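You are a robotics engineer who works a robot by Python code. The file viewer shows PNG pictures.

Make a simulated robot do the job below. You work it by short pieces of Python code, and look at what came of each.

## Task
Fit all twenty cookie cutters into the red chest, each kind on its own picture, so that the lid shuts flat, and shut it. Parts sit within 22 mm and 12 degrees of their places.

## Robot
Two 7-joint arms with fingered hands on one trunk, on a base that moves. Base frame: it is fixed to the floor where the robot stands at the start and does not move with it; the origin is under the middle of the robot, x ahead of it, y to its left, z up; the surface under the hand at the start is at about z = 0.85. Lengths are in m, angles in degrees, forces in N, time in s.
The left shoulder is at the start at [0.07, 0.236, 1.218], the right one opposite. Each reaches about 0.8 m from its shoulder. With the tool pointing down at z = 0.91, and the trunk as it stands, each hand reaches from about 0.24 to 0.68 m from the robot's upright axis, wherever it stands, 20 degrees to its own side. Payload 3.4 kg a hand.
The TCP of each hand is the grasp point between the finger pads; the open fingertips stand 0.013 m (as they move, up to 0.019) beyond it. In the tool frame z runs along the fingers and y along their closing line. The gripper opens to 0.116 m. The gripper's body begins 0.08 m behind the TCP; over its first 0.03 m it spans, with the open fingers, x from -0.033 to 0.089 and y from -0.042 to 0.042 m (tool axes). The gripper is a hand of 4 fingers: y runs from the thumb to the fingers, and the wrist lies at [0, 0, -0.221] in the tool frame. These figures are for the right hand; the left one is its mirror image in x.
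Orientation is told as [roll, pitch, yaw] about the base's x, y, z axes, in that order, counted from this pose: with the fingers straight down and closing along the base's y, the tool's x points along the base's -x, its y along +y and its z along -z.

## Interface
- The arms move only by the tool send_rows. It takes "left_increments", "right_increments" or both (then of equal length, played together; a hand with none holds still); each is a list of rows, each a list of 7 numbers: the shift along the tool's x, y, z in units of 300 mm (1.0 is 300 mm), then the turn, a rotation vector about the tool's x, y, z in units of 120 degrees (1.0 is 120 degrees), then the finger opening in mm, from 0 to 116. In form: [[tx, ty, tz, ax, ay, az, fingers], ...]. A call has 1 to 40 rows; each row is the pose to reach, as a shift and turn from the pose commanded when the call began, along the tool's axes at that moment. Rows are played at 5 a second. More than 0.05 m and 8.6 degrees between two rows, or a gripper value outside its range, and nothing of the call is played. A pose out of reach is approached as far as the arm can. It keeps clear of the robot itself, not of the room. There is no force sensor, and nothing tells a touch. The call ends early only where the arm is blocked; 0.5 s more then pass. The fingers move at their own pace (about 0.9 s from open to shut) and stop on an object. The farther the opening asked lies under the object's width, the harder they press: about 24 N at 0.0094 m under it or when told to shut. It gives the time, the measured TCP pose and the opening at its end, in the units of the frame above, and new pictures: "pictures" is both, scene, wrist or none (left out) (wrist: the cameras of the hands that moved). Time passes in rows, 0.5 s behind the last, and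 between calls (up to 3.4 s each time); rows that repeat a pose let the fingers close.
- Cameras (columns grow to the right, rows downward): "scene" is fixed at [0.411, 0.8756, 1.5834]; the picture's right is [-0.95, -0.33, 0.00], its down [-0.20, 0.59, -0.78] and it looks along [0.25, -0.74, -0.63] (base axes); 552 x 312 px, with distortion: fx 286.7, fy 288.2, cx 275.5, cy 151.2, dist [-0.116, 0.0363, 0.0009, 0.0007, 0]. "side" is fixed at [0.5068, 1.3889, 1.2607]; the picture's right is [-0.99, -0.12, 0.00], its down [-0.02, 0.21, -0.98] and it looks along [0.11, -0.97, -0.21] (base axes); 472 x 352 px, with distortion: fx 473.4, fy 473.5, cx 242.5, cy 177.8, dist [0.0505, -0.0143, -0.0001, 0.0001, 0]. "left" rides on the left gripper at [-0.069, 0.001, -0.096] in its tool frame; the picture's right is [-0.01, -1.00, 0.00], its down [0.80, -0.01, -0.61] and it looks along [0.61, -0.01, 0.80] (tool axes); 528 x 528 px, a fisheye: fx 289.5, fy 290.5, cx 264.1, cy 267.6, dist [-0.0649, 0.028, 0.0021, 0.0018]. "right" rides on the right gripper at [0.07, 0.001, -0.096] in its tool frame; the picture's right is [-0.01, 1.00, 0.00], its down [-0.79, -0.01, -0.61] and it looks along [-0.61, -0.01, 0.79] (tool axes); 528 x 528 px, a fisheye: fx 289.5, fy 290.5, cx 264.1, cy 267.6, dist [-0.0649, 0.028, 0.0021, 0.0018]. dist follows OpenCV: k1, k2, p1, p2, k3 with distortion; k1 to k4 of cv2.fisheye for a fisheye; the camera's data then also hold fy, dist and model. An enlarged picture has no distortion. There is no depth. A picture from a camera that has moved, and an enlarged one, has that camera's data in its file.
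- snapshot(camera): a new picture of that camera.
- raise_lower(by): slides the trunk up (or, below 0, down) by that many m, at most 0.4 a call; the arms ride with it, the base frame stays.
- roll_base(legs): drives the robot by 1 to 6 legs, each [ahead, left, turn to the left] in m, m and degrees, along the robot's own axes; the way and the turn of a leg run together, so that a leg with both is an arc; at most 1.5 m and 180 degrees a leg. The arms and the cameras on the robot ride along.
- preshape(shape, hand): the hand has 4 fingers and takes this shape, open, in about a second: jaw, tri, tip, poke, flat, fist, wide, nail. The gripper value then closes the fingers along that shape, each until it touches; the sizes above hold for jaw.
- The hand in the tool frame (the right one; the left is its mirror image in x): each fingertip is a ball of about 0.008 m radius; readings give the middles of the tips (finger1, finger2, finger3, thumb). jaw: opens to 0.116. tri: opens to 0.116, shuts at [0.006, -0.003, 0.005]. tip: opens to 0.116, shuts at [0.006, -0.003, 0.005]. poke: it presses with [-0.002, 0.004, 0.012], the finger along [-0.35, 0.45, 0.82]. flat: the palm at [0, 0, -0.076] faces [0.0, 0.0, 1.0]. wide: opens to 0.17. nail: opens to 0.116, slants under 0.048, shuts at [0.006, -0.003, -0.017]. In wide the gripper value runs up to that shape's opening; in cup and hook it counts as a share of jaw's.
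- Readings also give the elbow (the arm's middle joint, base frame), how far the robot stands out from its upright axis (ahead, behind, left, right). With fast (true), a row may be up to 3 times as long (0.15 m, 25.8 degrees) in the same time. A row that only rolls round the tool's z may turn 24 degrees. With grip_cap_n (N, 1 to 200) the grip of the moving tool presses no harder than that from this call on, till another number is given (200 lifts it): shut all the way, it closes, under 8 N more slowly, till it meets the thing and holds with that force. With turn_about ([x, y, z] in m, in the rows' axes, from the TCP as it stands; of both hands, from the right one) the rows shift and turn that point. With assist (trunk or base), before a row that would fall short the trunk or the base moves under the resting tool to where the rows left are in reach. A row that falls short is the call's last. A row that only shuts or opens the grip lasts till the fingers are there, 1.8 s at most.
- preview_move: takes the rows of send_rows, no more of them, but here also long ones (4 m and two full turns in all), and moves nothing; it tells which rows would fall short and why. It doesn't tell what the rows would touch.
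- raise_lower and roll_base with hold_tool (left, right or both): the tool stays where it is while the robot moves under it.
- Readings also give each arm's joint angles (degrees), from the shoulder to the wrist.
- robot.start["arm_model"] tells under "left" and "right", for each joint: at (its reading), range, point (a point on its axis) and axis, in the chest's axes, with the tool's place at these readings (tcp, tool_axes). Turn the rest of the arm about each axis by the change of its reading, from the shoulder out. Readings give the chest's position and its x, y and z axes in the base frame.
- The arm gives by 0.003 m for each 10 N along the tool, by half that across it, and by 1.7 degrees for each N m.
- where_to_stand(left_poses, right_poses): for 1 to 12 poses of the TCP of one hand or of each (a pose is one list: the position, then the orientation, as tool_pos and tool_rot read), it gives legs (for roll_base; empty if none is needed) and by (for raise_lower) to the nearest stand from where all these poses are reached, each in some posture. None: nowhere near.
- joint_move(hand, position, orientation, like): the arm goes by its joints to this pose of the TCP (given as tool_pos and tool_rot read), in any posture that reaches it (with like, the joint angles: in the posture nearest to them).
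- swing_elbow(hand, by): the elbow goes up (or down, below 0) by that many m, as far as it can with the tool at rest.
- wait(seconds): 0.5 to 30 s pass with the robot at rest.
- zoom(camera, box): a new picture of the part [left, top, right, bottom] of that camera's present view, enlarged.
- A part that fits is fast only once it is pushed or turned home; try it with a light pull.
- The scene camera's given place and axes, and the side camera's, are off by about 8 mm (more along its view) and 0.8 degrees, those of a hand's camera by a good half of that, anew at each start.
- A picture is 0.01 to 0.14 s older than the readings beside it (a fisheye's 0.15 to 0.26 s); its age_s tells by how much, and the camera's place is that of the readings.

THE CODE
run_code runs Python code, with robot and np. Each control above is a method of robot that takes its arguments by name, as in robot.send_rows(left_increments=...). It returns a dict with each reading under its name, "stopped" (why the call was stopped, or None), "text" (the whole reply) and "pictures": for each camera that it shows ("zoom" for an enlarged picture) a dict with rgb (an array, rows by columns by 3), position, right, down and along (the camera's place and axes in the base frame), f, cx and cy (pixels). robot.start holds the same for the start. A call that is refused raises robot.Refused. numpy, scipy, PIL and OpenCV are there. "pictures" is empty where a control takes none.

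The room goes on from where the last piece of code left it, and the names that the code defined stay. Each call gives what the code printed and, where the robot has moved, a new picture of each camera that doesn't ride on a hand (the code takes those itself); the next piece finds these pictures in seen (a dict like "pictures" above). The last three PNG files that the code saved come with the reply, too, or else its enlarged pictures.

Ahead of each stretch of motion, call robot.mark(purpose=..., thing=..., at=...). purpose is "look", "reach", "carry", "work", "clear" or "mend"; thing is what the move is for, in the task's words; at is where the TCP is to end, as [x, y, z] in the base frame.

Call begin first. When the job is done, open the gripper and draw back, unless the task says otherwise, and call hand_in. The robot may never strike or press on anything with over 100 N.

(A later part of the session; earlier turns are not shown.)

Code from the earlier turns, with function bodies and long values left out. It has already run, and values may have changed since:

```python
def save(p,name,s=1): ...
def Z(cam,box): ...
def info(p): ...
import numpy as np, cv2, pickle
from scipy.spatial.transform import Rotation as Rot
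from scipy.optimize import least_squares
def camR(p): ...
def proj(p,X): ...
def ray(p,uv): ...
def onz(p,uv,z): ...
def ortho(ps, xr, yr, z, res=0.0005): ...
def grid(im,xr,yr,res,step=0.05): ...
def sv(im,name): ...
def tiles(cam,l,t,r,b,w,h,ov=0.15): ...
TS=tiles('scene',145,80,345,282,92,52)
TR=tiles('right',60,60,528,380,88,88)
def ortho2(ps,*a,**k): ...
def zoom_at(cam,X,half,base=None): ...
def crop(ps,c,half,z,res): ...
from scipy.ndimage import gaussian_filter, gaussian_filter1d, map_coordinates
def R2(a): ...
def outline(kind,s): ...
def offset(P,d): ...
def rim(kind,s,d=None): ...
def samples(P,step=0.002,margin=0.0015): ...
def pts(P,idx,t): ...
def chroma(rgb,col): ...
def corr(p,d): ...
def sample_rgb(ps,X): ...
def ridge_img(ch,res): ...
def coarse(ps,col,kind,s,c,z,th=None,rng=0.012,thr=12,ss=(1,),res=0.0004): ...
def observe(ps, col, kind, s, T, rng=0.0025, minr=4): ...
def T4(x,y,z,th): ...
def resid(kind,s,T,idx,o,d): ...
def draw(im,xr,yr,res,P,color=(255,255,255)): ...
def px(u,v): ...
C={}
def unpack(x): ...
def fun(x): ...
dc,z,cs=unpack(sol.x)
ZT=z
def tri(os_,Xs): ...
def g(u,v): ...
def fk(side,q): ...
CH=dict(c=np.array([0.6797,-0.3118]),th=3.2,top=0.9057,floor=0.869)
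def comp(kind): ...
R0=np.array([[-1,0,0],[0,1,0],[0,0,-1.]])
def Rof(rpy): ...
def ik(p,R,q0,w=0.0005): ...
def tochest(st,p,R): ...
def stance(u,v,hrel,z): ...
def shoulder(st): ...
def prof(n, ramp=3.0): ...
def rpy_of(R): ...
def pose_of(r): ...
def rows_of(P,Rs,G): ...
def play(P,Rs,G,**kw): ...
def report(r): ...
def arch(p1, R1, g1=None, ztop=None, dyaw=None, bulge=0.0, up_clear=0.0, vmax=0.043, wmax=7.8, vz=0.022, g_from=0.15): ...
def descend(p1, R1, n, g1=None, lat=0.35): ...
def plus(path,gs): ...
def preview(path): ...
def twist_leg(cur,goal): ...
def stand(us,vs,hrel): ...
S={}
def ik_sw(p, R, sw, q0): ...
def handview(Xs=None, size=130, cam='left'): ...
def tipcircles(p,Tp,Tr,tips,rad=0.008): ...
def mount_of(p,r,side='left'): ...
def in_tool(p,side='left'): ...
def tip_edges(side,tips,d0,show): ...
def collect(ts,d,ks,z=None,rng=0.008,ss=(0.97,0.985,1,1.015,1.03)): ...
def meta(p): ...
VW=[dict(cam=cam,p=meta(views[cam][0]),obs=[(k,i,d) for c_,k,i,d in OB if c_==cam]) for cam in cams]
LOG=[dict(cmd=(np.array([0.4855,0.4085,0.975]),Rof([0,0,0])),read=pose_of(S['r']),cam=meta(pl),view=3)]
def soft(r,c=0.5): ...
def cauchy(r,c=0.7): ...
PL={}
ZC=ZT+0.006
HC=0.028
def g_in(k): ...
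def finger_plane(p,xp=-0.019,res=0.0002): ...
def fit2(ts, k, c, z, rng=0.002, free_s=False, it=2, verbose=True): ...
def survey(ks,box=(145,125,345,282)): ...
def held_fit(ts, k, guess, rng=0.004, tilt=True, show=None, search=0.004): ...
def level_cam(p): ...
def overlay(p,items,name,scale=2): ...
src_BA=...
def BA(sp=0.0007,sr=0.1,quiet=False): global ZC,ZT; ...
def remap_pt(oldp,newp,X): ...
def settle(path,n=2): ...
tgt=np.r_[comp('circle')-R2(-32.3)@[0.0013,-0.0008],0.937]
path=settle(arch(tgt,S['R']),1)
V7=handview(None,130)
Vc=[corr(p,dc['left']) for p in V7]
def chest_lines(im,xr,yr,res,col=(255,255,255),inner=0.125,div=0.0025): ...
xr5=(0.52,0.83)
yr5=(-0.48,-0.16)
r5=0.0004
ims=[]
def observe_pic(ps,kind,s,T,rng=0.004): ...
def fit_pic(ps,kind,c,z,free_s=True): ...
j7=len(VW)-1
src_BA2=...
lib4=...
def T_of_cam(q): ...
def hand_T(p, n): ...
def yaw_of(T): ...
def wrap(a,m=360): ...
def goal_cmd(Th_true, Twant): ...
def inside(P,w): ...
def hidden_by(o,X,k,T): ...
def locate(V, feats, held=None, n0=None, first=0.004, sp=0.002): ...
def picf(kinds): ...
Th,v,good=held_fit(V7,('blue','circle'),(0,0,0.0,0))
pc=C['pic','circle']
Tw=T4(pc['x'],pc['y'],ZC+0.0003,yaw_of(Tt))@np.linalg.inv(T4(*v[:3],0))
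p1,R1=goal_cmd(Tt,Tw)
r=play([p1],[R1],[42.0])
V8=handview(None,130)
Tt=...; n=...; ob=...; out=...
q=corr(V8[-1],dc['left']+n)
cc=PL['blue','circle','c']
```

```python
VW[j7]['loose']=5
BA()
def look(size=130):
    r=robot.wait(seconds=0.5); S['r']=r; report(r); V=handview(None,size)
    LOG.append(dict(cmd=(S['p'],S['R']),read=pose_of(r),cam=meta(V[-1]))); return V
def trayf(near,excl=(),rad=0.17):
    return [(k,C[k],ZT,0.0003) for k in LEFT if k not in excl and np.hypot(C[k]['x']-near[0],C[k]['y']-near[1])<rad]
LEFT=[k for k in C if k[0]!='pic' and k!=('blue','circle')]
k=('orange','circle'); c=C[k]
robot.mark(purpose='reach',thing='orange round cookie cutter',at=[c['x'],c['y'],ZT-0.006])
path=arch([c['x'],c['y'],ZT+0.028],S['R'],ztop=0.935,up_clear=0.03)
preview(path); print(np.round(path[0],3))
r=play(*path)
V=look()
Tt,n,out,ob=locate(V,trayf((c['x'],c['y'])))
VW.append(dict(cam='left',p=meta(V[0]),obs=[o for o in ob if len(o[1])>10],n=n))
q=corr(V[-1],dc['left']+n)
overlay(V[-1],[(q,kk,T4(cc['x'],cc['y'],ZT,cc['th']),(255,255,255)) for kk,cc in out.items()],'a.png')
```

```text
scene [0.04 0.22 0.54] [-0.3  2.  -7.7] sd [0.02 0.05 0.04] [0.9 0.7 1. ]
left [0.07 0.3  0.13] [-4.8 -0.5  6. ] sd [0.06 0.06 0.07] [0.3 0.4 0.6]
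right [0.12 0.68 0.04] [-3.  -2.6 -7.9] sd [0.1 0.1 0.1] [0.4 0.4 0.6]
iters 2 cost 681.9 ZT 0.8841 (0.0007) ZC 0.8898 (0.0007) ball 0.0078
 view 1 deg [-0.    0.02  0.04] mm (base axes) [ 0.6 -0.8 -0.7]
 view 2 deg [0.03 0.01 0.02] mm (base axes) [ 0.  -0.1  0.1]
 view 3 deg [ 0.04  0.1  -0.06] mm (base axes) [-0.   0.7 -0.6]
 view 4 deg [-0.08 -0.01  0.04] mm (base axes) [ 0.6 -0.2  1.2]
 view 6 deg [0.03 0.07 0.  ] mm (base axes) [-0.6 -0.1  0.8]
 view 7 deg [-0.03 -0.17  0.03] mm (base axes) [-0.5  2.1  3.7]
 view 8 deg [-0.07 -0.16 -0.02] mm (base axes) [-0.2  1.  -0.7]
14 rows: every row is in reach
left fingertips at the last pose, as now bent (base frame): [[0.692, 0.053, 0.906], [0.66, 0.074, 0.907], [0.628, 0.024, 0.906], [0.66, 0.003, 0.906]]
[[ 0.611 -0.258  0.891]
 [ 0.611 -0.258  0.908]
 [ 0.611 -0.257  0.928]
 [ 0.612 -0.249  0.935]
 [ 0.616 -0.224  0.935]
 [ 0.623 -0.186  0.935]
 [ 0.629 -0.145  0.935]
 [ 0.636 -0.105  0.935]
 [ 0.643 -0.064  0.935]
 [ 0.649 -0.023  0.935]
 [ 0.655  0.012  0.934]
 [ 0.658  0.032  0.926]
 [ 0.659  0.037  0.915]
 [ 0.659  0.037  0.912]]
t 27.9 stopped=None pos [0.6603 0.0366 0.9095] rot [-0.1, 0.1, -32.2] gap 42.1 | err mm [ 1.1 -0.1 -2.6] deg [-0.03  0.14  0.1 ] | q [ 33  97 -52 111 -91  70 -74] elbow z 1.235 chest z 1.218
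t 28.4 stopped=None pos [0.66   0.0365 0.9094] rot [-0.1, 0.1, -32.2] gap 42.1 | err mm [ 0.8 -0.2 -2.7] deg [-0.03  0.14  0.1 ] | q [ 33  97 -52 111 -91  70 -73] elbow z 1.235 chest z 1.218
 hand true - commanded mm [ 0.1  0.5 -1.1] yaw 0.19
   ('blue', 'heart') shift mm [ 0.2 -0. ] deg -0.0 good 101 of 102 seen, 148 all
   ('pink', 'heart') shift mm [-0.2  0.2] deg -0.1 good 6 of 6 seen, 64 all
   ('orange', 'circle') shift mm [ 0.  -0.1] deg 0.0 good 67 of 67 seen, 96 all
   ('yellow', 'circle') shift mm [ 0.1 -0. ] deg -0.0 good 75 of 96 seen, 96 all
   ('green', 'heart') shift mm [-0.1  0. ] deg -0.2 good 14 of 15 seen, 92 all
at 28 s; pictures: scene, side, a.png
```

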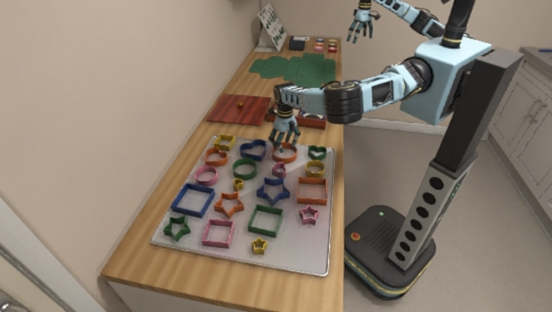

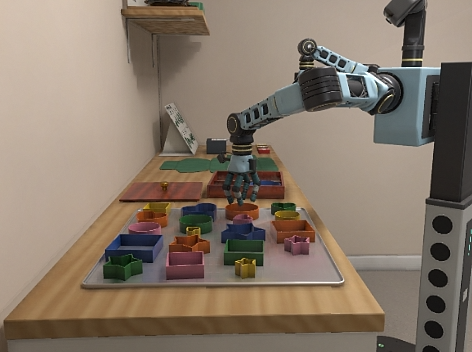

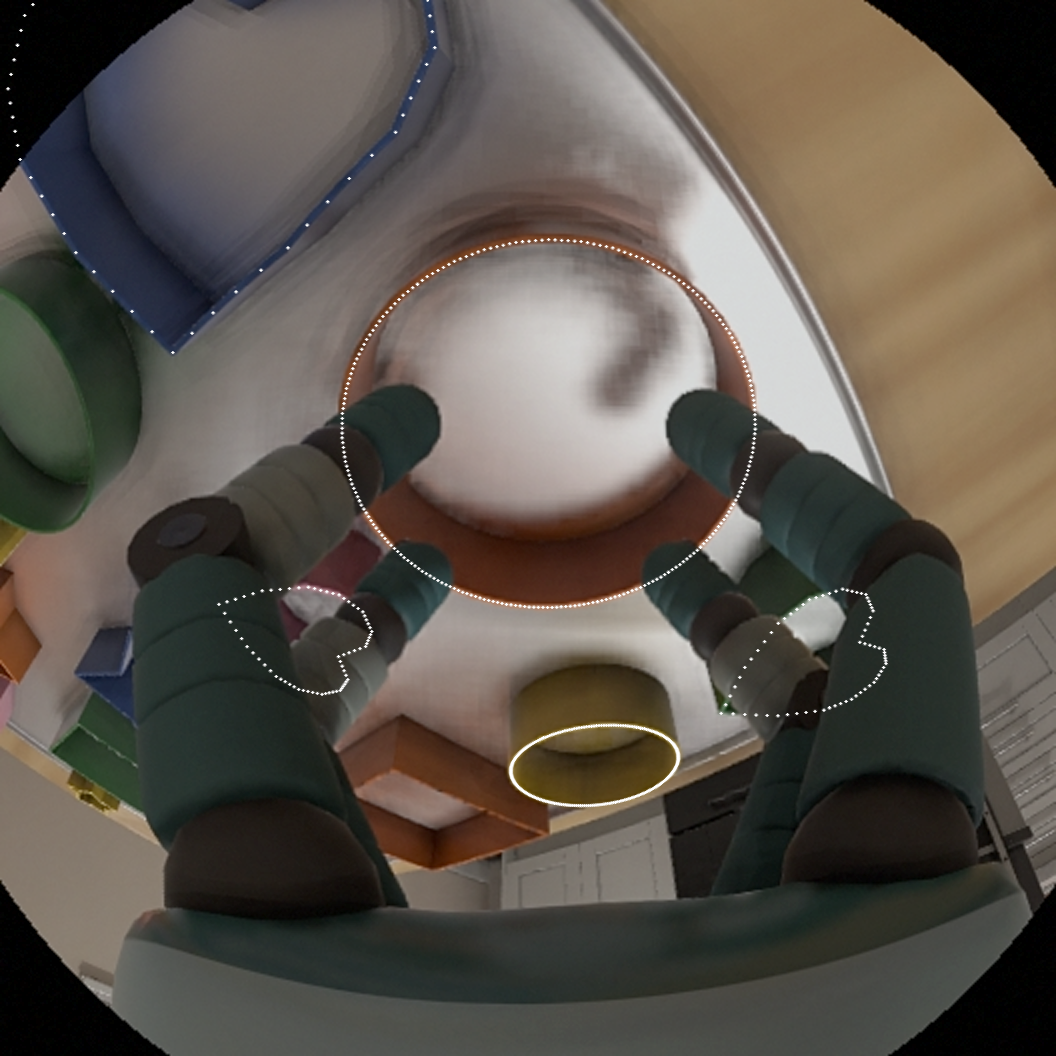

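```python
def pick_cmd(Tt,c,z,yaw=None,off=(0,0)):
    yaw=yaw_of(Tt) if yaw is None else yaw
    return goal_cmd(Tt,T4(c['x']+off[0],c['y']+off[1],z,yaw))
def carry_to(k,tgt,Th_guess,zb=0.010,yaw=None,dyaw=None,bulge=0.0):
    # hover with the cutter's bottom zb above the chest's rim
    yaw=yaw_of(S['R']@R0.T) if yaw is None else yaw
    xy=np.array([tgt['x'],tgt['y']])-R2(yaw)@Th_guess[:2]; z=CH['top']+zb+HC-Th_guess[2]
    return arch(np.r_[xy,z],Rof([0,0,yaw]),ztop=z+0.004,up_clear=0.034,dyaw=dyaw,bulge=bulge)
p1,R1=pick_cmd(Tt,out[k],ZT-0.003)
r=play(*plus(descend(p1,R1,4),[g_in(k)+3.5])); print(g_in(k),r['left_fingertips'])
assert r['left_finger_gap']*1000<S['g']-2.5
LEFT.remove(k)
tg_=('blue','circle','c')
robot.mark(purpose='carry',thing='orange round cookie cutter',at=[PL[tg_]['x'],PL[tg_]['y'],ZC-0.002])
path=carry_to(k,PL[tg_],np.array([0.001,-0.0007,0.0015]))
pv=preview(path)
assert 'every row is in reach' in pv['text']
r=play(*path); V=look()
Th,v,good=held_fit(V,k,(0,0,0.002,0))
Tt,n,out,ob=locate(V,picf(('circle','star','heart'))+[(tg_,PL[tg_],ZC,0.002)],held=(k,Th))
VW.append(dict(cam='left',p=meta(V[0]),obs=[o for o in ob if len(o[1])>10],n=n))
def show(V,n,out,held=None,name='a.png'):
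    q=corr(V[-1],dc['left']+n); it=[(q,kk,T4(cc['x'],cc['y'],ZC if len(kk)==3 else ZT,cc['th']),(255,255,255)) for kk,cc in out.items() if kk[0]!='pic']
    if held: it.append((corr(level_cam(V[-1]),dc['left']),held[0],held[1],(0,255,255)))
    im=overlay(V[-1],it,None); sv(im[0:800,100:1000],name)
show(V,n,out,(k,Th))
```

```text
t 34.7 stopped=None pos [0.6593 0.0363 0.8858] rot [0.4, -0.3, -32.4] gap 54.7 | err mm [0.2 0.2 3.6] deg [ 0.18 -0.47 -0.1 ] | q [ 31  94 -54 109 -95  67 -73] elbow z 1.223 chest z 1.219
56.31660959292933 [[-0.0196, 0.035, 0.0058], [0.0186, 0.0335, 0.0045], [0.019, -0.0349, 0.0038], [-0.0179, -0.0359, 0.0051]]
14 rows: every row is in reach
left fingertips at the last pose, as now bent (base frame): [[0.644, -0.235, 0.929], [0.611, -0.216, 0.93], [0.574, -0.274, 0.93], [0.605, -0.295, 0.929]]
t 38.4 stopped=None pos [ 0.6085 -0.2557  0.9344] rot [0.0, 0.0, -32.1] gap 56.2 | err mm [ 0.6 -0.  -0.7] deg [0.  0.  0.2] | q [  54   40  -55  101 -116  104  -40] elbow z 1.097 chest z 1.219
t 38.9 stopped=None pos [ 0.6086 -0.2556  0.9342] rot [0.0, 0.0, -32.1] gap 56.2 | err mm [ 0.7  0.1 -0.9] deg [0.  0.  0.2] | q [  54   40  -55  101 -116  104  -40] elbow z 1.097 chest z 1.219
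held ('orange', 'circle') xyz mm [ 1.6 -1.3 -4. ] yaw 0.0 tilt -0.9 -0.3 good 0.60
 hand true - commanded mm [-0.1  1.2 -1.3] yaw 0.07
   ('pic', 'circle') shift mm [ 0.1 -0.2] deg -0.0 good 78 of 78 seen, 96 all
   ('pic', 'star') shift mm [0.1 0.2] deg 0.0 good 100 of 100 seen, 100 all
   ('pic', 'heart') shift mm [-0.2 -0.1] deg 0.0 good 90 of 90 seen, 90 all
   ('blue', 'circle', 'c') shift mm [-0.  -0.2] deg 0.0 good 64 of 64 seen, 96 all
at 39 s; pictures: scene, side, a.png
```

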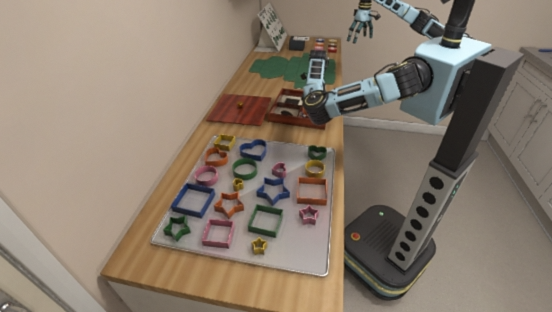

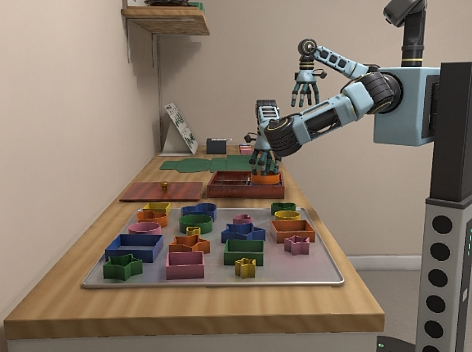

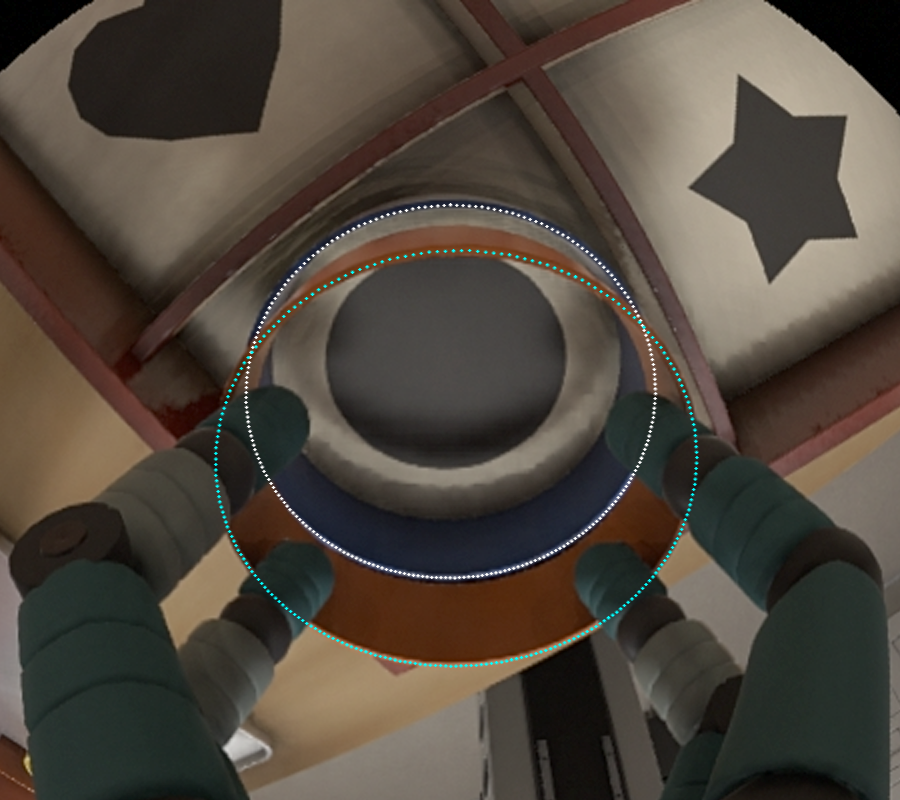

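```python
def place_cmd(Tt,Th,v,tgt,dz=0.0003,dth=None):
    mid=Th[:3,3]-Th[:3,2]*HC*0.6
    yaw=yaw_of(Tt) if dth is None else yaw_of(Tt)+dth
    Tw=T4(tgt['x'],tgt['y'],ZC+dz,yaw)@np.linalg.inv(T4(mid[0],mid[1],v[2],0))
    p1,R1=goal_cmd(Tt,Tw); print('move mm',((p1-S['p'])*1000).round(1),'turn',0 if dth is None else round(dth,2)); return p1,R1
def lower(p1,R1,n=7):
    # the sideways correction comes first, with the first few mm of the way down
    p0,Ra=S['p'],S['R']; rv=Rot.from_matrix(R1@Ra.T).as_rotvec()
    s=np.interp(np.arange(1,n+1)/n,[0,1/7,2/7,3/7,4/7,5/7,6/7,1],[0,0.04,0.15,0.33,0.56,0.78,0.94,1]); a=np.clip(np.arange(1,n+1)*0.7,0,1)
    return [np.r_[p0[:2]+(p1-p0)[:2]*ai,p0[2]+(p1-p0)[2]*si] for si,ai in zip(s,a)],[Rot.from_rotvec(rv*ai).as_matrix()@Ra for ai in a],[S['g']]*n
PL[tg_]=out[tg_]
p1,R1=place_cmd(Tt,Th,v,PL[tg_])
r=play(*lower(p1,R1)); V=look()
Th2,v2,good=held_fit(V,k,tuple(v[:4]))
Tt,n,out,ob=locate(V,picf(('circle','star','heart'))+[(tg_,PL[tg_],ZC,0.002)],held=(k,Th2))
Tc=Tt@Th2; print('held rim in base',Tc[:3,3].round(4),'above seat mm %.1f'%((Tc[2,3]-ZC)*1000),'off centre',((Tc[:2,3]-[out[tg_]['x'],out[tg_]['y']])*1000).round(1))
show(V,n,out,(k,Th2))
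```

```text
move mm [ -0.   -0.4 -39.8] turn 0
t 40.6 stopped=None pos [ 0.6087 -0.2539  0.8946] rot [0.0, 0.0, -32.2] gap 56.2 | err mm [ 0.9  2.2 -0.7] deg [0.  0.  0.1] | q [  50   39  -57   98 -119   99  -42] elbow z 1.088 chest z 1.219
t 41.1 stopped=None pos [ 0.6085 -0.2539  0.8945] rot [0.1, 0.1, -32.2] gap 56.2 | err mm [ 0.7  2.2 -0.8] deg [0.14 0.03 0.1 ] | q [  51   39  -57   98 -119   99  -42] elbow z 1.088 chest z 1.219
held ('orange', 'circle') xyz mm [ 1.5 -1.4 -4. ] yaw 0.0 tilt -0.9 -0.3 good 0.69
 hand true - commanded mm [ 0.1  1.3 -0.2] yaw 0.04
   ('pic', 'circle') shift mm [ 0.1 -0.1] deg -0.0 good 89 of 89 seen, 96 all
   ('pic', 'star') shift mm [0.2 0.2] deg 0.0 good 89 of 94 seen, 100 all
   ('pic', 'heart') shift mm [-0.2 -0.1] deg 0.0 good 60 of 62 seen, 90 all
   ('blue', 'circle', 'c') shift mm [0.1 0.1] deg 0.0 good 55 of 71 seen, 96 all
held rim in base [ 0.6085 -0.2567  0.8911] above seat mm 1.3 off centre [0.  0.3]
at 41 s; pictures: scene, side, a.png
```

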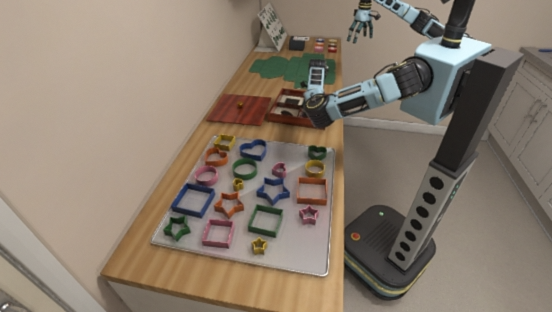

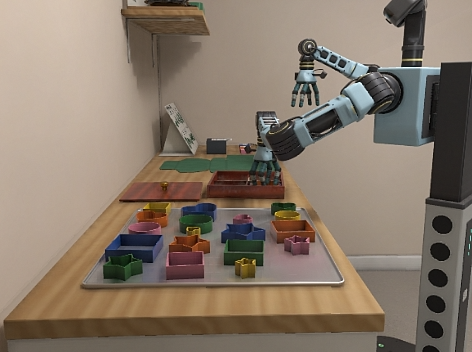

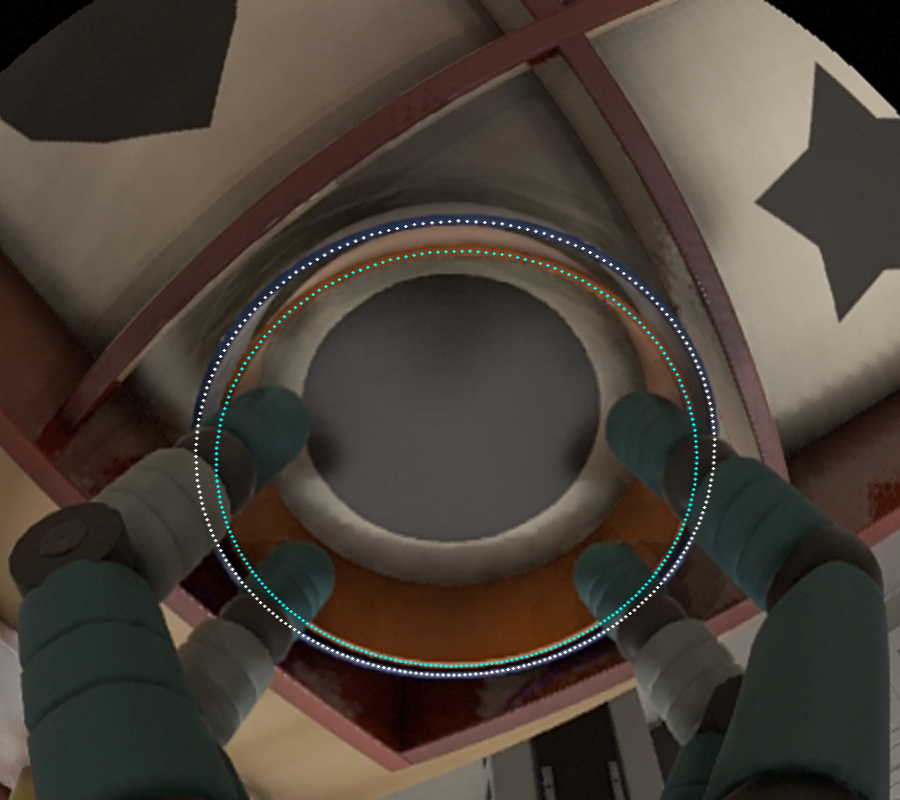

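```python
def reg(k,Tc): PL[k+('c',)]=dict(x=Tc[0,3],y=Tc[1,3],th=yaw_of(Tc) if k[1]!='circle' else 0.0)
def go(path,**kw):
    pv=robot.preview_move(left_increments=rows_of(*path))
    if 'every row is in reach' not in pv['text']: print(pv['text']); raise RuntimeError('not in reach')
    return play(*path,**kw)
def release(k,g):
    robot.mark(purpose='clear',thing=name(k),at=[float(a) for a in S['p']+[0,0,0.04]]); return play([S['p']],[S['R']],[g])
def name(k): return '%s %s cookie cutter'%(k[0],{'circle':'round'}.get(k[1],k[1]))
def reach(k,yaw,g,off=(0,0),zg=0.0,bulge=0.0,dyaw=None,zh=0.028):
    c=C[k]; robot.mark(purpose='reach',thing=name(k),at=[c['x']+off[0],c['y']+off[1],ZT+zg])
    go(arch([c['x']+off[0],c['y']+off[1],ZT+zh],Rof([0,0,yaw]),g1=g,ztop=max(0.932,S['p'][2]),up_clear=max(0,0.922-S['p'][2]),bulge=bulge,dyaw=dyaw)); V=look()
    Tt,n,out,ob=locate(V,[f if f[0]!=k else (k,c,ZT,0.001) for f in trayf((c['x'],c['y']))])
    VW.append(dict(cam='left',p=meta(V[0]),obs=[o for o in ob if len(o[1])>15],n=n)); show(V,n,out); return Tt,out
reg(k,Tc)
k=('green','circle')
release(('orange','circle'),32.0)
Tt,out=reach(k,-32.3,32.0)
```

```text
t 42.0 stopped=None pos [ 0.6097 -0.2553  0.8951] rot [0.0, 0.0, -32.1] gap 34.6 | err mm [ 1.9  0.8 -0.2] deg [0.  0.  0.2] | q [  50   39  -57   98 -119   98  -42] elbow z 1.085 chest z 1.219
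t 46.4 stopped=None pos [0.7703 0.1763 0.9102] rot [-0.1, 0.0, -32.2] gap 32.0 | err mm [ 0.4  3.1 -1.9] deg [-0.08  0.05  0.1 ] | q [  34   86  -45   68  -89   78 -109] elbow z 1.196 chest z 1.217
t 46.9 stopped=None pos [0.7698 0.1758 0.9098] rot [-0.1, 0.0, -32.1] gap 32.0 | err mm [-0.1  2.6 -2.3] deg [-0.08  0.05  0.2 ] | q [  34   86  -45   68  -89   78 -109] elbow z 1.196 chest z 1.217
 hand true - commanded mm [-1.5  1.5 -1. ] yaw 0.11
   ('pink', 'circle') shift mm [-0.3  0.1] deg -0.0 good 91 of 93 seen, 96 all
   ('orange', 'heart') shift mm [ 0.1 -0.3] deg 0.1 good 42 of 43 seen, 120 all
   ('yellow', 'heart') shift mm [-0.  0.] deg 0.0 good 9 of 9 seen, 34 all
   ('green', 'circle') shift mm [ 0.1 -0.1] deg -0.0 good 65 of 67 seen, 96 all
   ('blue', 'heart') shift mm [0.2 0. ] deg 0.1 good 138 of 138 seen, 148 all
   ('blue', 'star') shift mm [0.4 0. ] deg -0.2 good 95 of 111 seen, 170 all
   ('pink', 'heart') shift mm [-0.3  0.1] deg -0.0 good 7 of 8 seen, 64 all
at 47 s; pictures: scene, side, a.png
```

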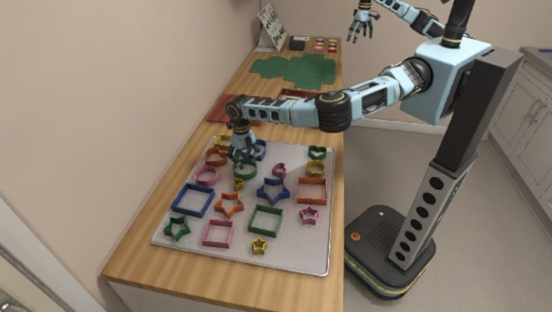

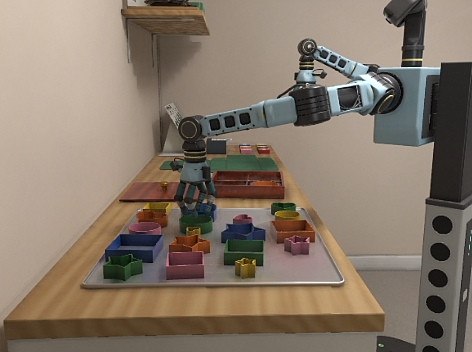

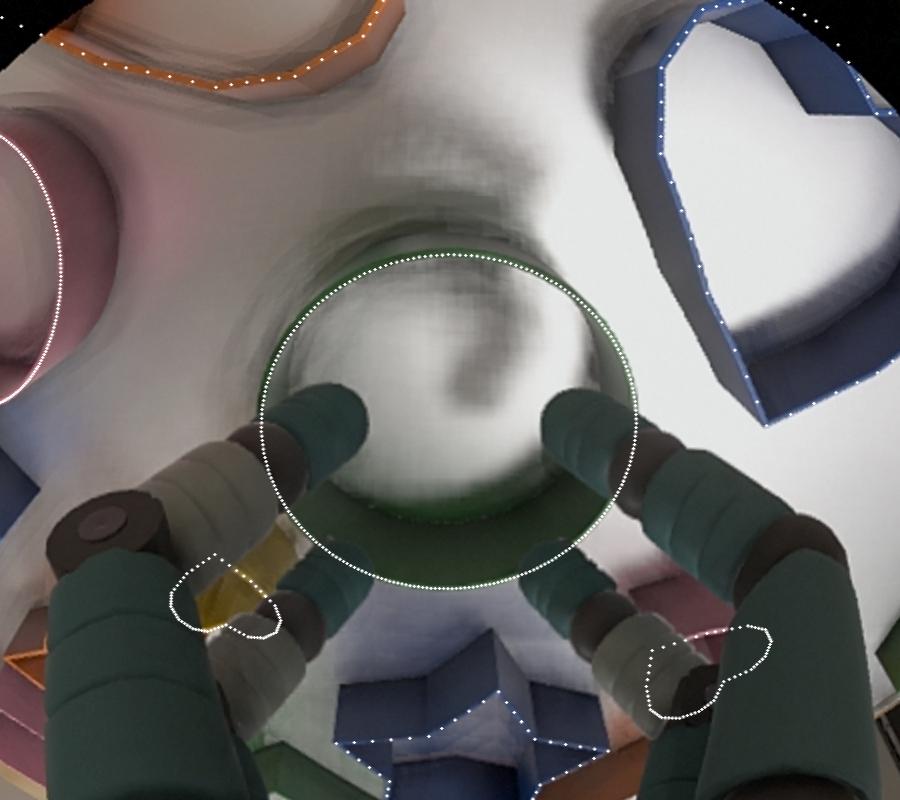

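```python
def grip_in(k,Tt,c,yaw=None,d=0.003,over=4.0):
    p1,R1=pick_cmd(Tt,c,ZT+0.005-d,yaw)
    r=play(*plus(descend(p1,R1,4),[g_in(k)+over])); print('expected',round(g_in(k),1),r['left_fingertips'])
    assert r['left_finger_gap']*1000<S['g']-2.0
    LEFT.remove(k)
def chestf(tg_=None,sd=0.002):
    kinds=[kk for kk in ('circle','star','heart','square') if not any(p[1]==kk and p[-1]=='c' and (kk in('star','heart') or p[0] in ('pink','yellow')) for p in PL)]
    f=picf(kinds)
    for p in PL:
        if p[-1]=='c': f.append((p,PL[p],ZC,sd if p==tg_ or PL[p].get('new',True) else 0.0003))
    return f
def measure(k,guess,tg_,first=0.003):
    V=look(); Th,v,good=held_fit(V,k,guess)
    Tt,n,out,ob=locate(V,chestf(tg_),held=(k,Th),first=first)
    for (p,i,d) in ob:
        if p[0]!='pic' and len(i)>0.25*len(samples(rim(p[1],C[p[:2]]['s']))[0]): PL[p].update(out[p]); PL[p]['new']=False
    VW.append(dict(cam='left',p=meta(V[0]),obs=[o for o in ob if len(o[1])>15],n=n)); show(V,n,out,(k,Th))
    Tc=Tt@Th; print('held rim in base',Tc[:3,3].round(4),'yaw %.1f'%yaw_of(Tc),'above seat mm %.1f'%((Tc[2,3]-ZC)*1000))
    return V,Tt,Th,v,Tc,good
grip_in(k,Tt,out[k])
tg_=('orange','circle','c')
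robot.mark(purpose='carry',thing=name(k),at=[PL[tg_]['x'],PL[tg_]['y'],ZC+0.004])
go(carry_to(k,PL[tg_],np.array([0.0015,-0.0012,-0.004])))
V,Tt,Th,v,Tc,good=measure(k,(0,0,-0.003,0),tg_)
```

```text
t 50.1 stopped=None pos [0.771  0.172  0.8867] rot [-0.1, 0.0, -32.1] gap 44.4 | err mm [-0.5  0.4 -0.3] deg [-0.08  0.05  0.2 ] | q [  33   83  -46   66  -90   76 -109] elbow z 1.184 chest z 1.219
expected 44.4 [[-0.0195, 0.0301, 0.0046], [0.0185, 0.0285, 0.0038], [0.0193, -0.0304, 0.0043], [-0.0177, -0.03, 0.004]]
t 55.3 stopped=None pos [ 0.6106 -0.2527  0.9392] rot [-0.1, 0.0, -32.1] gap 45.4 | err mm [ 2.7  2.2 -1.4] deg [-0.08  0.05  0.2 ] | q [  54   40  -55  101 -115  104  -40] elbow z 1.102 chest z 1.219
t 55.8 stopped=None pos [ 0.6104 -0.2526  0.9395] rot [-0.1, 0.0, -32.1] gap 45.4 | err mm [ 2.5  2.3 -1.1] deg [-0.08  0.05  0.2 ] | q [  54   40  -55  101 -115  104  -40] elbow z 1.102 chest z 1.219
held ('green', 'circle') xyz mm [ 0.7 -0.2 -5.4] yaw -0.0 tilt -0.4 0.6 good 0.69
 hand true - commanded mm [ 0.7  2.7 -1.5] yaw 0.05
   ('pic', 'circle') shift mm [ 0.2 -0.1] deg -0.0 good 72 of 72 seen, 96 all
   ('pic', 'star') shift mm [0.1 0.2] deg 0.1 good 100 of 100 seen, 100 all
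   ('pic', 'heart') shift mm [-0.2 -0.1] deg 0.0 good 89 of 90 seen, 90 all
   ('pic', 'square') shift mm [-0.1 -0. ] deg 0.0 good 16 of 16 seen, 140 all
   ('blue', 'circle', 'c') shift mm [0.3 0.1] deg 0.0 good 69 of 70 seen, 96 all
   ('orange', 'circle', 'c') shift mm [-0.1  1.7] deg -0.0 good 70 of 70 seen, 96 all
held rim in base [ 0.6091 -0.2527  0.9338] yaw -32.3 above seat mm 44.0
at 56 s; pictures: scene, side, a.png
```

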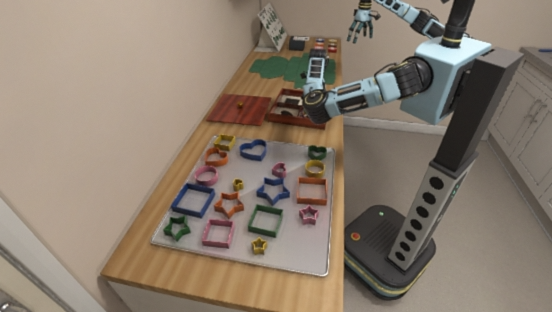

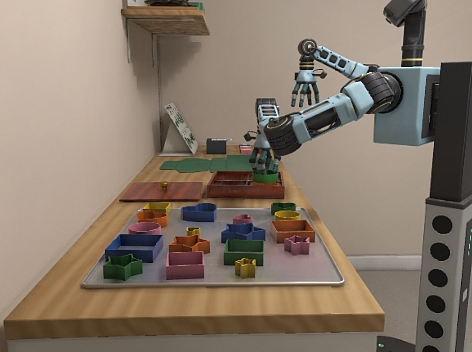

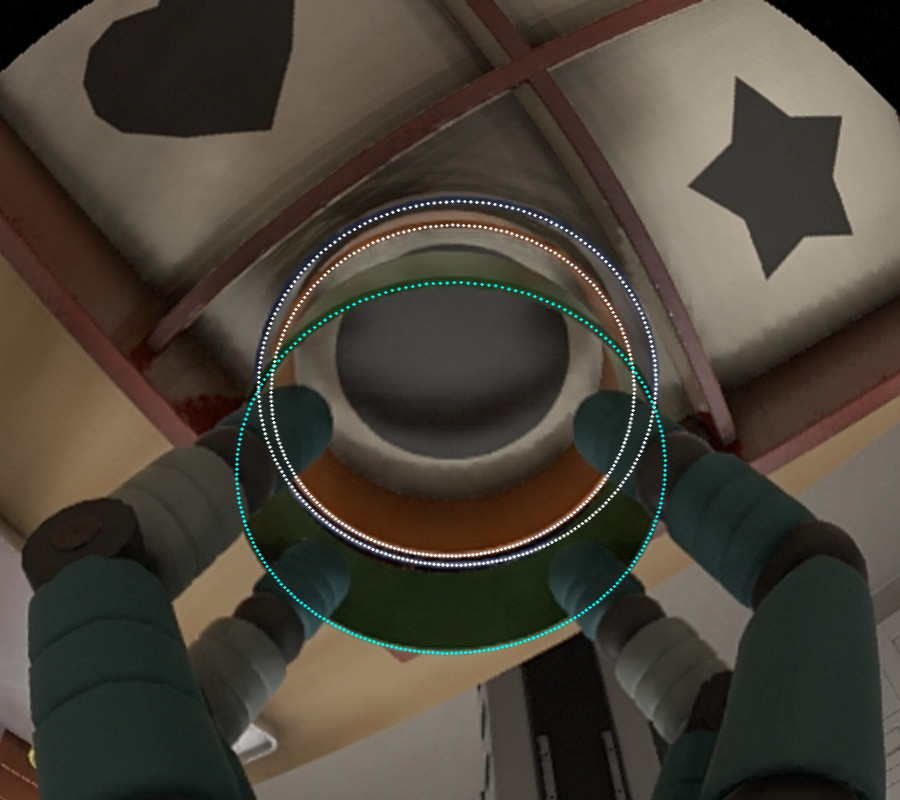

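```python
p1,R1=place_cmd(Tt,Th,v,PL[tg_],dz=-0.0005)
go(lower(p1,R1))
V,Tt,Th,v,Tc,good=measure(k,tuple(v[:4]),tg_)
print(PL[tg_])
```

```text
move mm [ -0.5  -2.4 -44.5] turn 0
t 57.8 stopped=None pos [ 0.6085 -0.2561  0.8969] rot [0.1, -0.1, -32.2] gap 44.9 | err mm [1.2 1.2 0.8] deg [ 0.03 -0.14  0.1 ] | q [  51   39  -58   98 -119   98  -41] elbow z 1.088 chest z 1.219
t 58.3 stopped=None pos [ 0.6085 -0.256   0.8969] rot [0.1, -0.1, -32.2] gap 45.0 | err mm [1.2 1.3 0.8] deg [ 0.03 -0.14  0.1 ] | q [  51   39  -58   99 -119   98  -41] elbow z 1.088 chest z 1.219
held ('green', 'circle') xyz mm [ 0.7 -0.4 -5.3] yaw 0.0 tilt -0.3 0.4 good 0.66
 hand true - commanded mm [-0.1  1.2 -0.4] yaw 0.07
   ('pic', 'circle') shift mm [ 0.2 -0.2] deg 0.0 good 52 of 53 seen, 96 all
   ('pic', 'star') shift mm [0.1 0.3] deg 0.0 good 91 of 94 seen, 100 all
   ('pic', 'heart') shift mm [-0.3 -0.1] deg 0.0 good 64 of 65 seen, 90 all
   ('pic', 'square') shift mm [0. 0.] deg 0.0 good 0 of 0 seen, 140 all
   ('blue', 'circle', 'c') shift mm [-0.1 -0. ] deg -0.0 good 69 of 69 seen, 96 all
   ('orange', 'circle', 'c') shift mm [-0.2  0. ] deg -0.0 good 57 of 58 seen, 96 all
held rim in base [ 0.6076 -0.2568  0.8904] yaw -32.2 above seat mm 0.6
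{'x': np.float64(0.6081825051893744), 'y': np.float64(-0.25502657486993335), 'th': np.float64(-1.5723018145763123e-05), 'new': False}
at 58 s; pictures: scene, side, a.png
```

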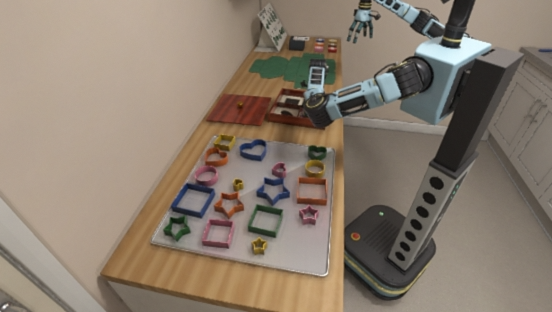

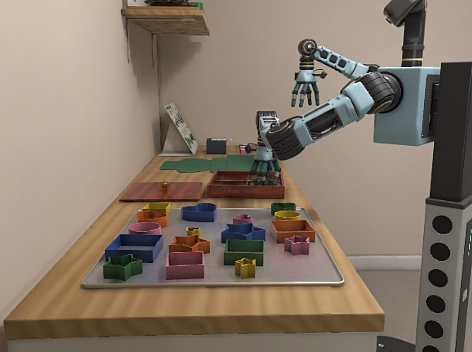

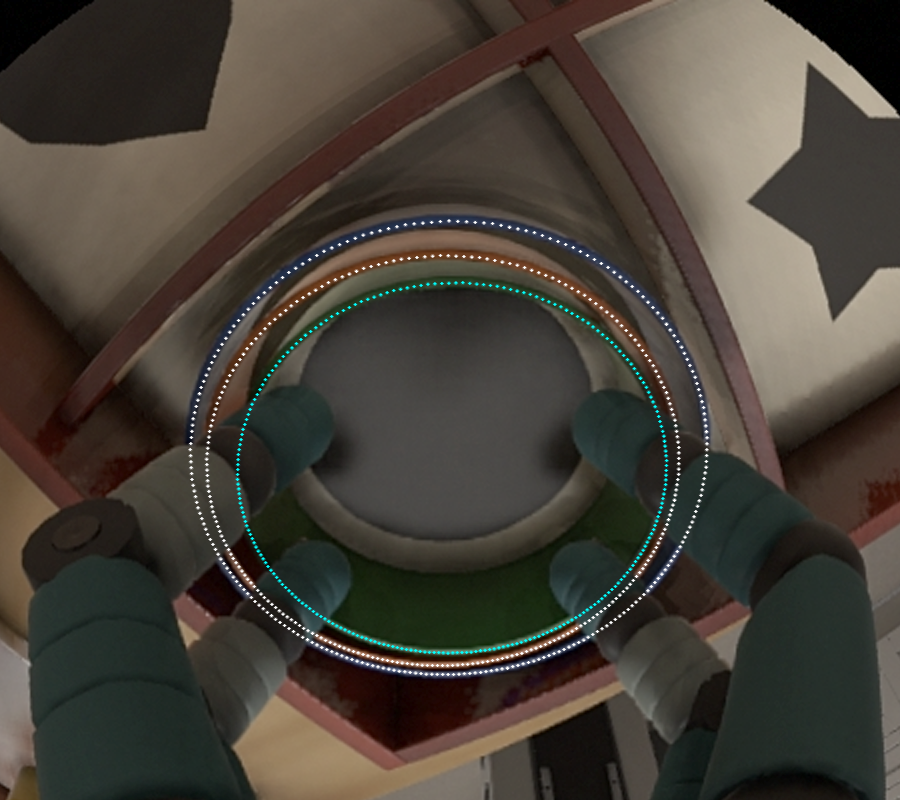

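```python
reg(k,Tc)
release(k,34.0)
c=C['yellow','star']
robot.mark(purpose='reach',thing=name(('yellow','star')),at=[c['x'],c['y'],ZT])
go(descend(S['p']+[0,0,0.055],S['R'],4))
r=robot.preshape(shape='tip',hand='left'); S['g']=116; S['r']=r; report(r); print(r['left_fingertips'],r['left_shape'])
pl=robot.snapshot(camera='left')['pictures']['left']; save(pl,'a.png',2)
zz=Z('side',[225,110,315,200]); save(zz,'b.png',2)
```

```text
t 59.2 stopped=None pos [ 0.6087 -0.256   0.8943] rot [0.0, 0.0, -32.1] gap 32.5 | err mm [ 1.4  1.3 -1.8] deg [0.  0.  0.2] | q [  51   39  -58   98 -119   98  -42] elbow z 1.086 chest z 1.219
t 60.6 stopped=None pos [ 0.6095 -0.256   0.9492] rot [-0.1, 0.0, -32.1] gap 34.1 | err mm [ 2.2  1.3 -1.9] deg [-0.08  0.05  0.2 ] | q [  58   40  -57  101 -112  104  -39] elbow z 1.110 chest z 1.216
t 61.5 stopped=None pos [ 0.6093 -0.256   0.9492] rot [-0.1, 0.0, -32.1] gap 115.6 | err mm [ 2.   1.3 -1.9] deg [-0.08  0.05  0.2 ] | q [  58   40  -57  101 -112  104  -39] elbow z 1.110 chest z 1.216
[[-0.019, 0.0629, 0.0057], [0.0195, 0.0624, 0.0051], [0.0188, -0.0639, 0.0062], [-0.0188, -0.0638, 0.005]] tip
at 62 s; pictures: scene, side, a.png, b.png
```

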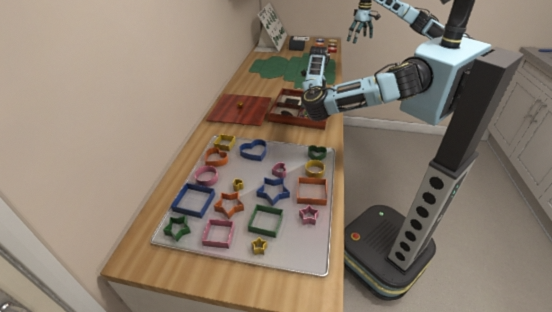

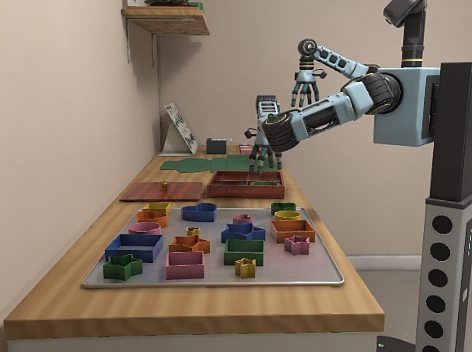

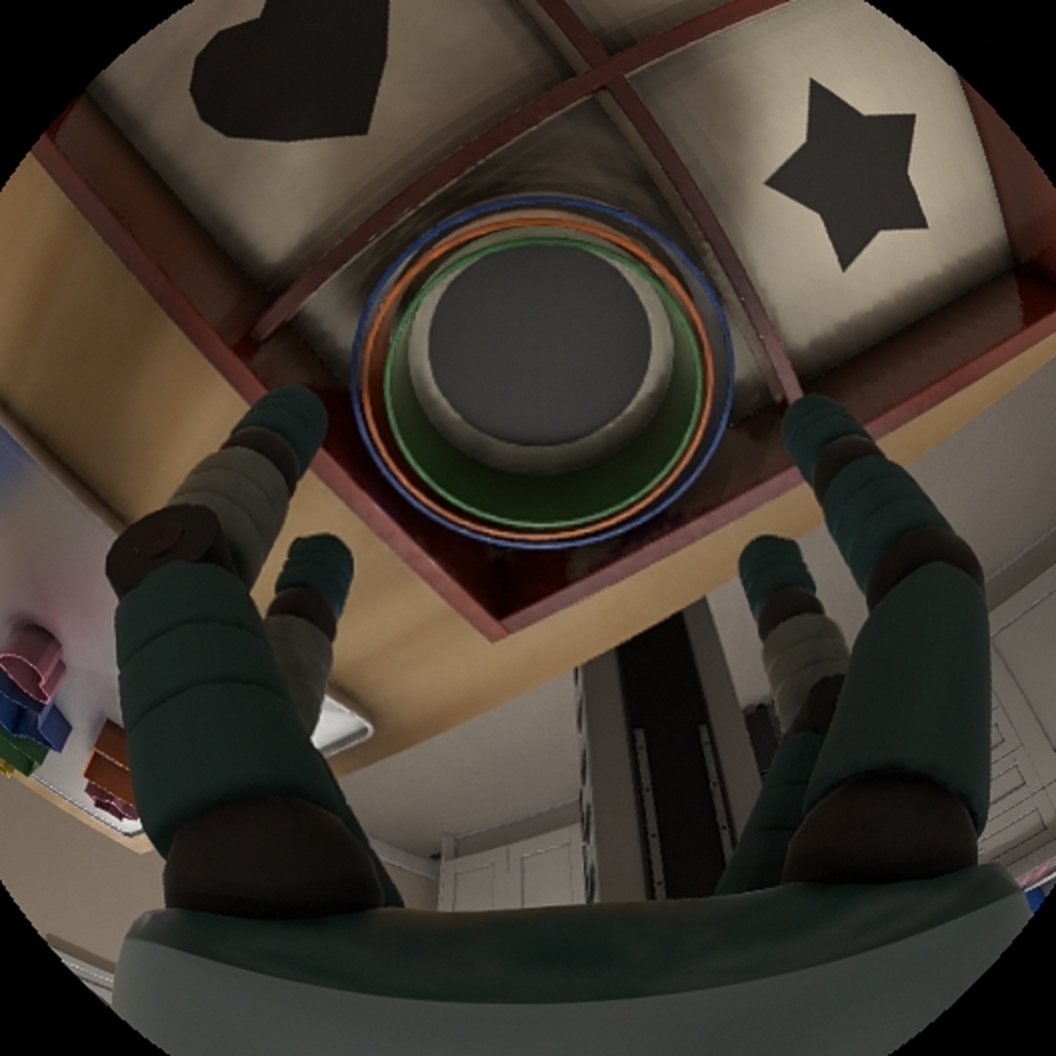

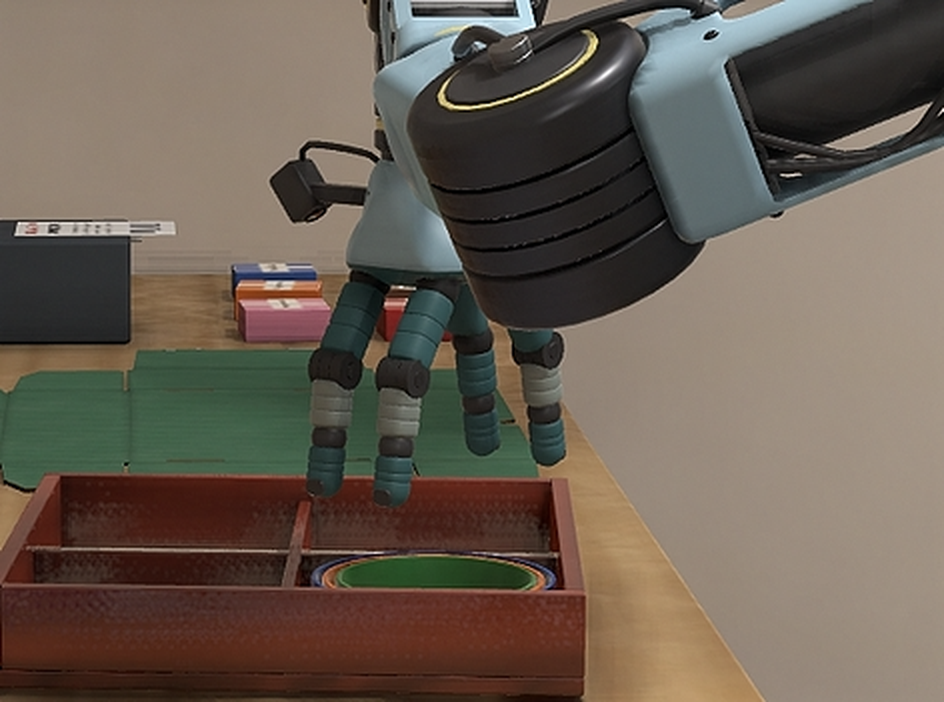

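```python
lib5=r'''
def pdist(P,w):
    a=P[None]; e=(np.roll(P,-1,0)-P)[None]; v=w[:,None]-a; t=np.clip((v*e).sum(2)/(e*e).sum(2),0,1); d=v-t[...,None]*e
    D=np.linalg.norm(d,axis=2); j=D.argmin(1); ar=np.arange(len(w)); return D[ar,j],d[ar,j]
def contacts(k,phi,ox,inner=False,y0=0.0):
    # shape turned by phi in the hand's level frame, its centre at x=ox; the y at which each tip's middle stops, and the slant of the touch
    P=outline(k[1],C[k]['s']); P=(offset(P,-0.002) if inner else P)@R2(phi).T+[ox,0]; out=[]
    for sx in (1,-1):
        for sy in (1,-1):
            ys=y0+sy*np.arange(0,0.09,0.0001) if inner else sy*np.arange(0.09,-0.02,-0.0001)
            w=np.c_[np.full(len(ys),0.019*sx),ys]; D,d=pdist(P,w); j=np.argmax(D<=0.008)
            out.append((ys[j],np.degrees(np.arctan2(d[j,0],d[j,1]*sy*(-1 if inner else 1)))) if D[j]<=0.008 else (np.nan,np.nan))
    return np.array(out)
def clearance(k1,k2,dx):
    A=outline(k1[1],C[k1]['s'])+[dx,0]; B=offset(outline(k2[1],C[k2]['s']),-0.002)
    return min(pdist(B,A)[0].min(),pdist(A,B)[0].min()) if inside(B,A).all() else -1
'''
open('lib5.py','w').write(lib5); exec(lib5)
cols=['yellow','pink','green','orange','blue']
for kind in ('star','heart'):
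    for col in cols:
        a=contacts((col,kind),90,0); print(col,kind,'y mm',(a[:,0]*1000).round(1),'slant',a[:,1].round(0),'g %.1f mid %.1f'%((a[0,0]-a[1,0])*1000-16,(a[0,0]+a[1,0])*500))
    for c1,c2 in zip(cols,cols[1:]):
        dxs=np.arange(-0.004,0.004,0.0001); cl=[clearance((c1,kind),(c2,kind),d) for d in dxs]; print('  nest',c1,c2,'best dx %.1f clearance %.1f'%(dxs[np.argmax(cl)]*1e3,max(cl)*1e3))
for col in ('orange','blue'):
    a=contacts((col,'heart'),90,0,True,0.015); print(col,'inside',(a[:,0]*1000).round(1),a[:,1].round(0))
BA(quiet=True)
cc=(np.array([C['pic','circle'][a] for a in 'xy'])+[C['pic','square'][a] for a in 'xy'])/2; CH['c']=cc; CH['th']=3.25
for kind in ('circle','square','star','heart'): print(kind,(R2(-3.25)@(np.array([C['pic',kind][a] for a in 'xy'])-cc)*1000).round(1))
print({kk:round(C[kk]['s']*1000,2) for kk in sorted(C,key=lambda k:(k[1],C[k]['s']))})
```

```text
yellow star y mm [ 16.8 -25.6  16.8 -25.6] slant [ 16.  38. -16. -38.] g 26.4 mid -4.4
pink star y mm [ 22.1 -34.6  22.1 -34.6] slant [ 16.  -3. -16.   3.] g 40.7 mid -6.3
green star y mm [ 28.3 -40.4  28.3 -40.4] slant [ 56. -20. -56.  20.] g 52.7 mid -6.1
orange star y mm [ 37.2 -45.7  37.2 -45.7] slant [ 56. -20. -56.  20.] g 66.9 mid -4.3
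blue star y mm [ 46.1 -51.1  46.1 -51.1] slant [ 56. -20. -56.  20.] g 81.2 mid -2.5
  nest yellow pink best dx -0.0 clearance 3.1
  nest pink green best dx -0.0 clearance 3.1
  nest green orange best dx -0.0 clearance 3.0
  nest orange blue best dx -0.0 clearance 3.1
yellow heart y mm [ 22.  -10.6  22.  -10.6] slant [ 38.  53. -38. -53.] g 16.6 mid 5.7
pink heart y mm [ 33.6 -20.5  33.6 -20.5] slant [  4.  40.  -4. -40.] g 38.1 mid 6.6
green heart y mm [ 42.4 -29.   42.4 -29. ] slant [  4.  40.  -4. -40.] g 55.4 mid 6.7
orange heart y mm [ 51.4 -37.8  51.4 -37.8] slant [  4.  40.  -4. -40.] g 73.2 mid 6.8
blue heart y mm [ 60.  -46.4  60.  -46.4] slant [ -6.  40.   6. -40.] g 90.4 mid 6.8
  nest yellow pink best dx -0.6 clearance 4.2
  nest pink green best dx -0.6 clearance 4.0
  nest green orange best dx -0.6 clearance 4.2
  nest orange blue best dx -0.6 clearance 4.0
orange inside [ 33.3 -14.3  33.3 -14.3] [ 32. -40. -32.  40.]
blue inside [ 39.8 -22.8  39.8 -22.8] [ 32. -40. -32.  40.]
scene [0.05 0.19 0.5 ] [-0.1  2.6 -8.8] sd [0.02 0.04 0.03] [0.8 0.7 0.9]
left [0.12 0.33 0.07] [-4.9 -0.2  6.1] sd [0.04 0.05 0.05] [0.3 0.4 0.6]
right [0.14 0.77 0.01] [-3.3 -2.5 -7.6] sd [0.1  0.1  0.09] [0.4 0.4 0.6]
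iters 4 cost 939.9 ZT 0.8834 (0.0006) ZC 0.8896 (0.0006) ball 0.0078
circle [-63.8  63.6]
square [ 63.8 -63.6]
star [-63.6 -63.8]
heart [60.6 63.9]
{('yellow', 'circle'): np.float64(35.96), ('pic', 'circle'): np.float64(36.4), ('pink', 'circle'): np.float64(40.84), ('green', 'circle'): np.float64(45.85), ('orange', 'circle'): np.float64(51.02), ('blue', 'circle'): np.float64(55.91), ('yellow', 'heart'): np.float64(19.13), ('pink', 'heart'): np.float64(28.72), ('pic', 'heart'): np.float64(36.77), ('green', 'heart'): np.float64(38.05), ('orange', 'heart'): np.float64(47.62), ('blue', 'heart'): np.float64(57.05), ('yellow', 'square'): np.float64(34.02), ('pic', 'square'): np.float64(36.43), ('pink', 'square'): np.float64(38.95), ('green', 'square'): np.float64(43.94), ('orange', 'square'): np.float64(48.93), ('blue', 'square'): np.float64(53.78), ('yellow', 'star'): np.float64(24.0), ('pink', 'star'): np.float64(33.05), ('pic', 'star'): np.float64(36.59), ('green', 'star'): np.float64(42.02), ('orange', 'star'): np.float64(50.91), ('blue', 'star'): np.float64(59.87)}
at 62 s; pictures: none, as the robot has not moved
```

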